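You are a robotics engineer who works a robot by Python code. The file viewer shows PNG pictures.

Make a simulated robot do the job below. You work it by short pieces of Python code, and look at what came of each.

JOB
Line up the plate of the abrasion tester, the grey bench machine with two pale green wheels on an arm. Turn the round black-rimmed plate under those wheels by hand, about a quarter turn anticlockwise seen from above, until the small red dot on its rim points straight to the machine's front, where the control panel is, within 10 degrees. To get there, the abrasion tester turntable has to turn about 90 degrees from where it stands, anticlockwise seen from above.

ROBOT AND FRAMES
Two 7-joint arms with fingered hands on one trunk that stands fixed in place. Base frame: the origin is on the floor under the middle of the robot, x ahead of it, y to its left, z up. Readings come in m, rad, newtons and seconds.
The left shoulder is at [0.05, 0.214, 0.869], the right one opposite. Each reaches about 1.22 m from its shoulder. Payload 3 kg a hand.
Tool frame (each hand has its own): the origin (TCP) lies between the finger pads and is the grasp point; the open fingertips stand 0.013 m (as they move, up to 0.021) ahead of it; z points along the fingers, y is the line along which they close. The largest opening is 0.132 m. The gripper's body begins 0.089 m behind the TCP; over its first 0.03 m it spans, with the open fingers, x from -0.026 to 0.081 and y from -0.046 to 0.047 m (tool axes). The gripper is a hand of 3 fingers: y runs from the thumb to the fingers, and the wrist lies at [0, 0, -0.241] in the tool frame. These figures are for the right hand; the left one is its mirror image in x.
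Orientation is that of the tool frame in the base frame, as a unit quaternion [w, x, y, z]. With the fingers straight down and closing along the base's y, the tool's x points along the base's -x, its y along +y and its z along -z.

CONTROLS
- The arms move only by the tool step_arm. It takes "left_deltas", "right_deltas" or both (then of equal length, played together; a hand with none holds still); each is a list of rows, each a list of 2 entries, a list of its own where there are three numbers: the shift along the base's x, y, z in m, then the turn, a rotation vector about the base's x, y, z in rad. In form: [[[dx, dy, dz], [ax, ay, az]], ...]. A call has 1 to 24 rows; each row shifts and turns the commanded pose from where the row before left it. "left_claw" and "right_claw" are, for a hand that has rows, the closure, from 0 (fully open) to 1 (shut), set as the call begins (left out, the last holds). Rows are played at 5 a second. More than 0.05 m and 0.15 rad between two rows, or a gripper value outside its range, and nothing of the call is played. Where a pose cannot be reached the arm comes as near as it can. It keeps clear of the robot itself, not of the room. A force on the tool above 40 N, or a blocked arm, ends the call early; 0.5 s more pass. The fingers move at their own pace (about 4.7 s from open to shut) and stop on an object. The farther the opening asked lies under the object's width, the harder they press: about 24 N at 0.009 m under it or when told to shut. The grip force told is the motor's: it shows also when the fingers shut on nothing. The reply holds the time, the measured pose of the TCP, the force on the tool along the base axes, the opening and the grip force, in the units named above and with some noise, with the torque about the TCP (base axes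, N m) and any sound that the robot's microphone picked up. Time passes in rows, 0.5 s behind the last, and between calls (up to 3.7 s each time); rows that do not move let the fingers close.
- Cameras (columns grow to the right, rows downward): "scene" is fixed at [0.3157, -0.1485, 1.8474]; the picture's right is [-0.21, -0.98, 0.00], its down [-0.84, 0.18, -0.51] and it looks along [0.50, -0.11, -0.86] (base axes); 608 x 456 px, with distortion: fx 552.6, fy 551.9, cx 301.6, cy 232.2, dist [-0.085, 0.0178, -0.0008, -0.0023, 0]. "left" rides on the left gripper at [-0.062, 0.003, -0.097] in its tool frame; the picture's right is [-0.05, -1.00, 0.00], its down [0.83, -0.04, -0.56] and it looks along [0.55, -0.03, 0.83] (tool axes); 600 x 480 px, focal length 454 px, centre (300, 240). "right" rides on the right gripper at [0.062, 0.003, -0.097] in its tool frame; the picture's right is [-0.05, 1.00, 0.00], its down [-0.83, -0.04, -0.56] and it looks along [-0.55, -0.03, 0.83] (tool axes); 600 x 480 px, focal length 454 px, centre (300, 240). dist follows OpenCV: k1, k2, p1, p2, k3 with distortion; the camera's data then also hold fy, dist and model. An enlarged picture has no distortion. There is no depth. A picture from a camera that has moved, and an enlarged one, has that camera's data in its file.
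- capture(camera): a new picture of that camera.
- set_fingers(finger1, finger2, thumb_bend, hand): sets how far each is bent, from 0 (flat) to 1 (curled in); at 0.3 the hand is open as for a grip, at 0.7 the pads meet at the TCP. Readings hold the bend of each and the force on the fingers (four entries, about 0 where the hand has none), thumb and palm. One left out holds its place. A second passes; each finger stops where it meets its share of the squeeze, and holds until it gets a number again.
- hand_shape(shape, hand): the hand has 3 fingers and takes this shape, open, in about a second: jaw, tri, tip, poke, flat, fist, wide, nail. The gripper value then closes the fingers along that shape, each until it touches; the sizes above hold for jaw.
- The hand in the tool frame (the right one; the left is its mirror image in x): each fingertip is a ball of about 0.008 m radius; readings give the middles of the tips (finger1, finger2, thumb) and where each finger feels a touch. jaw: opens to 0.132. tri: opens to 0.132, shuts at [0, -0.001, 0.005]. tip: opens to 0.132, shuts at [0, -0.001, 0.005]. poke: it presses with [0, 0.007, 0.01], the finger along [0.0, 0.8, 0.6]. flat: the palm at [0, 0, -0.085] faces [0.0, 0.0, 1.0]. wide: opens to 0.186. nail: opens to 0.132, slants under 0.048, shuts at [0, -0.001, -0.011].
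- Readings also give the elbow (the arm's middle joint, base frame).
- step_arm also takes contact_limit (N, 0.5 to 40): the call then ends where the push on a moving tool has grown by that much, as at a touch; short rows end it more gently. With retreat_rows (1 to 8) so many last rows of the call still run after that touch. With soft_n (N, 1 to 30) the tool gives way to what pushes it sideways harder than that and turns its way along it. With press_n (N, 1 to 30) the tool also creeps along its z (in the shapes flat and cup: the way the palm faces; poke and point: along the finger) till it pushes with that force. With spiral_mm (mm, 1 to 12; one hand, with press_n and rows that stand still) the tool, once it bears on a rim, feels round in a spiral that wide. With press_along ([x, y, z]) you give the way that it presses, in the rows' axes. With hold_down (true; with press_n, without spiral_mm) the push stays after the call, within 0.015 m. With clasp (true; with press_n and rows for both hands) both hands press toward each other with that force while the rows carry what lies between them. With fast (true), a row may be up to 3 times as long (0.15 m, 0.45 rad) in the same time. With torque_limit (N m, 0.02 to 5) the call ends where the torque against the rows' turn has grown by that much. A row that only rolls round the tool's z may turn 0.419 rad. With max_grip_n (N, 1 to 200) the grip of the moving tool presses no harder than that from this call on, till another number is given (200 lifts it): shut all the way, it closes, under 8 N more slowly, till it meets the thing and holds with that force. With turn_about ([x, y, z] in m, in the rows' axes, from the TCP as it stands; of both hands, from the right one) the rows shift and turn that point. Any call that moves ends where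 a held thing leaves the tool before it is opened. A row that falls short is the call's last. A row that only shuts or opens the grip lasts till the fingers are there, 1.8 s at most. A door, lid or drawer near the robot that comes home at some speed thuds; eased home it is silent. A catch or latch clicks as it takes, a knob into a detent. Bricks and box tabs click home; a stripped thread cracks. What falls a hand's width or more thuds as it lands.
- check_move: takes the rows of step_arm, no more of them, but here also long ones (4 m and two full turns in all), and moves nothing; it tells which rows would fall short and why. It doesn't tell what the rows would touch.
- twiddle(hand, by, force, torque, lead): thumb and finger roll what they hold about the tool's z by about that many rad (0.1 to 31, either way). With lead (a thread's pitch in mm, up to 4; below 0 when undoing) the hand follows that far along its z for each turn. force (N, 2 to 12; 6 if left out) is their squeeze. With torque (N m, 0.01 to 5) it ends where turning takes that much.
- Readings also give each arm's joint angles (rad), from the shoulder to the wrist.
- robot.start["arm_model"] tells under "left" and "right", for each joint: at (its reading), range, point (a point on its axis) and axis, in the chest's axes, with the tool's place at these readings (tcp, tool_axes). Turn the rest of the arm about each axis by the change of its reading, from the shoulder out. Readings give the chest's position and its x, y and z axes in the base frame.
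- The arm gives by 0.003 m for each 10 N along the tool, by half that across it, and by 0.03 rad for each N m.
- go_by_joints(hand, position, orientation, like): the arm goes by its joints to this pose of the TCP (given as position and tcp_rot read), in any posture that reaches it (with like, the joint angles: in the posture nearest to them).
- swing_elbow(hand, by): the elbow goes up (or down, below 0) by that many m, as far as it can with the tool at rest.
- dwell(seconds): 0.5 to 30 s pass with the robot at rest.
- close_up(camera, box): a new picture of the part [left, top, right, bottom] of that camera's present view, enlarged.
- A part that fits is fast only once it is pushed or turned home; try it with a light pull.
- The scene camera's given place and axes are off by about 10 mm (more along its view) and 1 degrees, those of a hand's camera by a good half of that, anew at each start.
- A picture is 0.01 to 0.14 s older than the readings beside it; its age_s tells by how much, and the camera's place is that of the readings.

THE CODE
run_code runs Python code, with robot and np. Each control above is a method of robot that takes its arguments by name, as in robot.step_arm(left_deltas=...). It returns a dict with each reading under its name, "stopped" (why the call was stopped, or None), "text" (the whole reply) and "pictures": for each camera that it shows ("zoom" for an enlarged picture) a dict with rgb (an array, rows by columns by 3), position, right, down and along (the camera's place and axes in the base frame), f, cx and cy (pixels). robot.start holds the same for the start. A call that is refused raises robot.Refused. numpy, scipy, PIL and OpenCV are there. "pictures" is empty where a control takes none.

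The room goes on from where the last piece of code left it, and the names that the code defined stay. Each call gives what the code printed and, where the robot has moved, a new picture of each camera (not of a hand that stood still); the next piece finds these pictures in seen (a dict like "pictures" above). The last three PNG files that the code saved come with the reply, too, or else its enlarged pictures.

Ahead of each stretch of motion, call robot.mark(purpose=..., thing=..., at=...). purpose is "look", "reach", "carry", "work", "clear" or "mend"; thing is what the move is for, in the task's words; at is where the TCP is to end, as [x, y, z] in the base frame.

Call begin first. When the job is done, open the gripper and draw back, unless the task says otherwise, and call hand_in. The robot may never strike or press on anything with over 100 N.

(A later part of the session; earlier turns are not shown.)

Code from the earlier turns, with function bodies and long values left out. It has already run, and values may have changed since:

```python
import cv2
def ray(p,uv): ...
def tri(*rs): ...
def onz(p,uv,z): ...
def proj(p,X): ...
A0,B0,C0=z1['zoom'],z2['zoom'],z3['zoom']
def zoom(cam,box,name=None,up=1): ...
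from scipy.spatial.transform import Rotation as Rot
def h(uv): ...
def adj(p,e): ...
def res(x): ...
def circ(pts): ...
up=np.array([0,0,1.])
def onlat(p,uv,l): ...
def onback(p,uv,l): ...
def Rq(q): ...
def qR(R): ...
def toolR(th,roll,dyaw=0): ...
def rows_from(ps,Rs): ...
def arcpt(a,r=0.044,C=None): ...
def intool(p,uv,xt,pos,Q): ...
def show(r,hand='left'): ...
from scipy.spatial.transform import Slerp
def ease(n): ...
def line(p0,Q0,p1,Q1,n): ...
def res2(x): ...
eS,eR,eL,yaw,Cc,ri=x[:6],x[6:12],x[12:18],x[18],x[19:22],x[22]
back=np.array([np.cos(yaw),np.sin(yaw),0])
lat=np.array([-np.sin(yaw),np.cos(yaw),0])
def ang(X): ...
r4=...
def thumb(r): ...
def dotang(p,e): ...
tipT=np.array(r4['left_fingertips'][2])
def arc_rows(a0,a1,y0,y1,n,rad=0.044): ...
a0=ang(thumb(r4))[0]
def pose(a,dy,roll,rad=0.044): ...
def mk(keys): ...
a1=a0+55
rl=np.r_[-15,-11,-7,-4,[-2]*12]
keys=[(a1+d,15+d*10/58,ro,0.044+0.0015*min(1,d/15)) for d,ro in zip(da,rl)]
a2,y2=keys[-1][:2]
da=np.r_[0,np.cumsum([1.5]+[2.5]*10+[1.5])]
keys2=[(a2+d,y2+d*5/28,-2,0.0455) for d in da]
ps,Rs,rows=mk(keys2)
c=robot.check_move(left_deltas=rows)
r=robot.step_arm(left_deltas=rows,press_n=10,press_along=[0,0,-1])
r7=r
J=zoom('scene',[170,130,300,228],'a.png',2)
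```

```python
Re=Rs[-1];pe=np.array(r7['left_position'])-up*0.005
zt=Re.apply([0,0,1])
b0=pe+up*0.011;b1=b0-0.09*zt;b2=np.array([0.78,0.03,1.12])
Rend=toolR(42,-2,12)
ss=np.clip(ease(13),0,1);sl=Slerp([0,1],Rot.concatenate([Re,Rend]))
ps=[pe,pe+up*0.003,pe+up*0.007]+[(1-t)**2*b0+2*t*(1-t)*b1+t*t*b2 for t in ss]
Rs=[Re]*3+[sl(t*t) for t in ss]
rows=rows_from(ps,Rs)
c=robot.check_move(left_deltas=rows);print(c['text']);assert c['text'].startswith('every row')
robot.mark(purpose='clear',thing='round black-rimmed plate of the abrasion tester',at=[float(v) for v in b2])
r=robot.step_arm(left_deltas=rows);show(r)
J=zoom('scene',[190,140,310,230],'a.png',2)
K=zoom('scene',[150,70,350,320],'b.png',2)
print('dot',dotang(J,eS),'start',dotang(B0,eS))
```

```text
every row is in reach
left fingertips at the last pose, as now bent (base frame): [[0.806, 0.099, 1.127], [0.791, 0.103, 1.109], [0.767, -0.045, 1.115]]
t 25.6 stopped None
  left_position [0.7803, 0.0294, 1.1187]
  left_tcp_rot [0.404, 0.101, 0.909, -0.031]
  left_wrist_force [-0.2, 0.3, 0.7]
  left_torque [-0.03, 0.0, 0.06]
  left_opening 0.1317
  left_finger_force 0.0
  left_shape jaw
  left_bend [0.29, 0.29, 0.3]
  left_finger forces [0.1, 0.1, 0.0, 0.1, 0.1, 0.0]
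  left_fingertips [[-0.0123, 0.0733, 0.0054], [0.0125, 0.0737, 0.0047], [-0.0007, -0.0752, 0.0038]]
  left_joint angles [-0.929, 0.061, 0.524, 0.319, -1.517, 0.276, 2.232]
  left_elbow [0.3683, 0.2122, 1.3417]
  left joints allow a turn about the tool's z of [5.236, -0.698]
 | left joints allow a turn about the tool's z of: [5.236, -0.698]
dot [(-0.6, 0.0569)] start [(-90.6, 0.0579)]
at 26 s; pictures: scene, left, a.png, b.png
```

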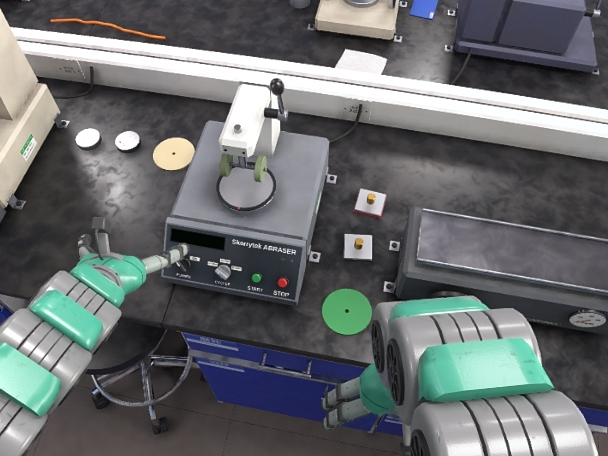

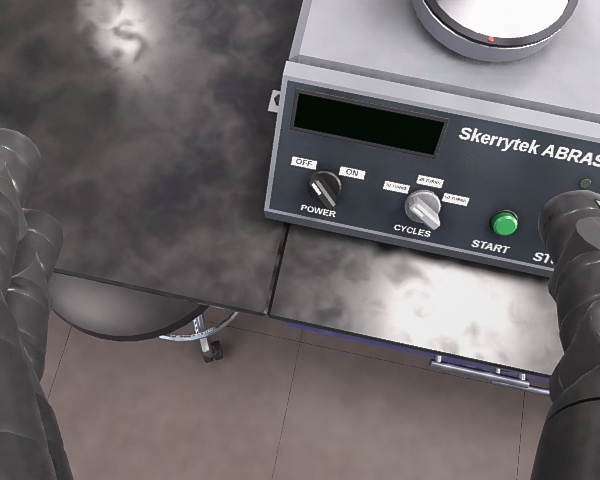

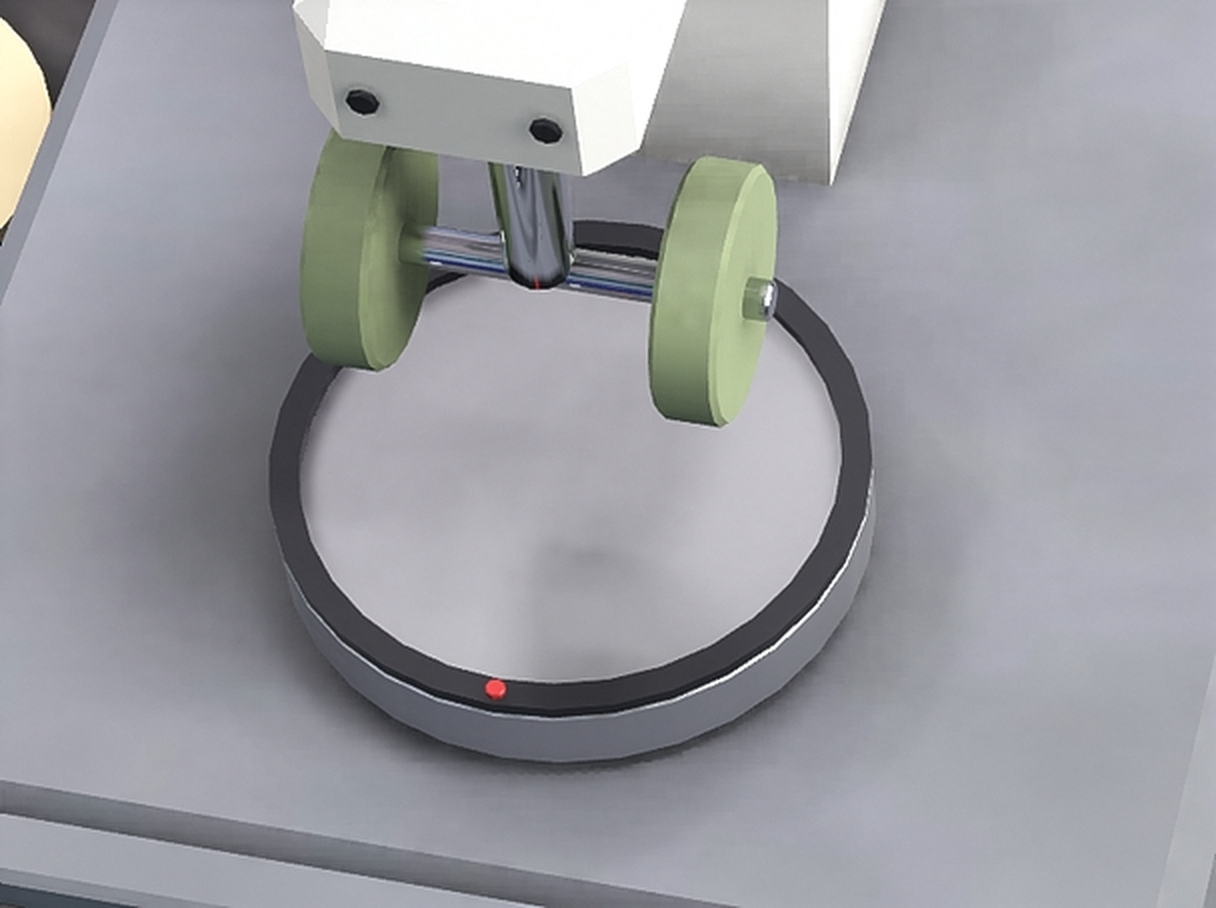

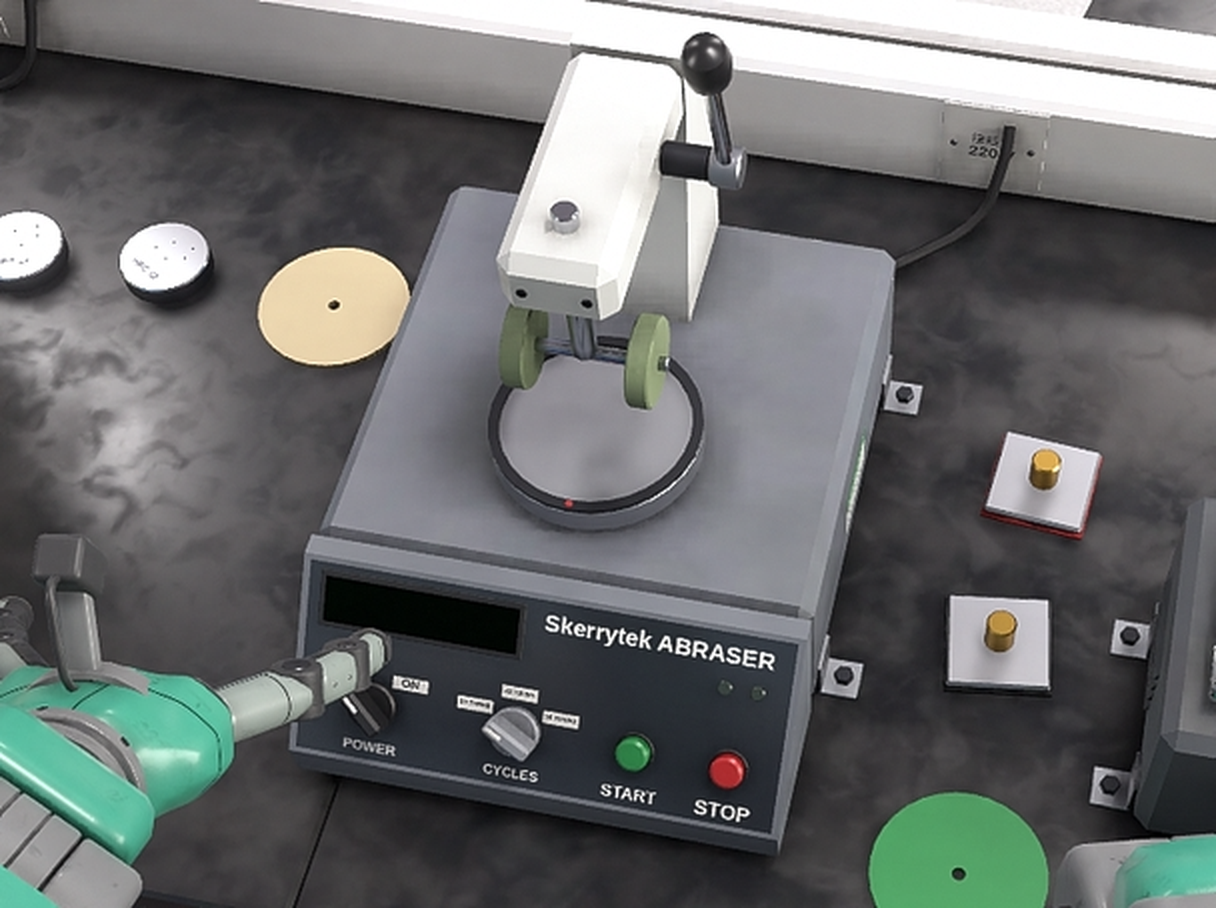

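Request:
hand_in()

```text
Handed in.
```

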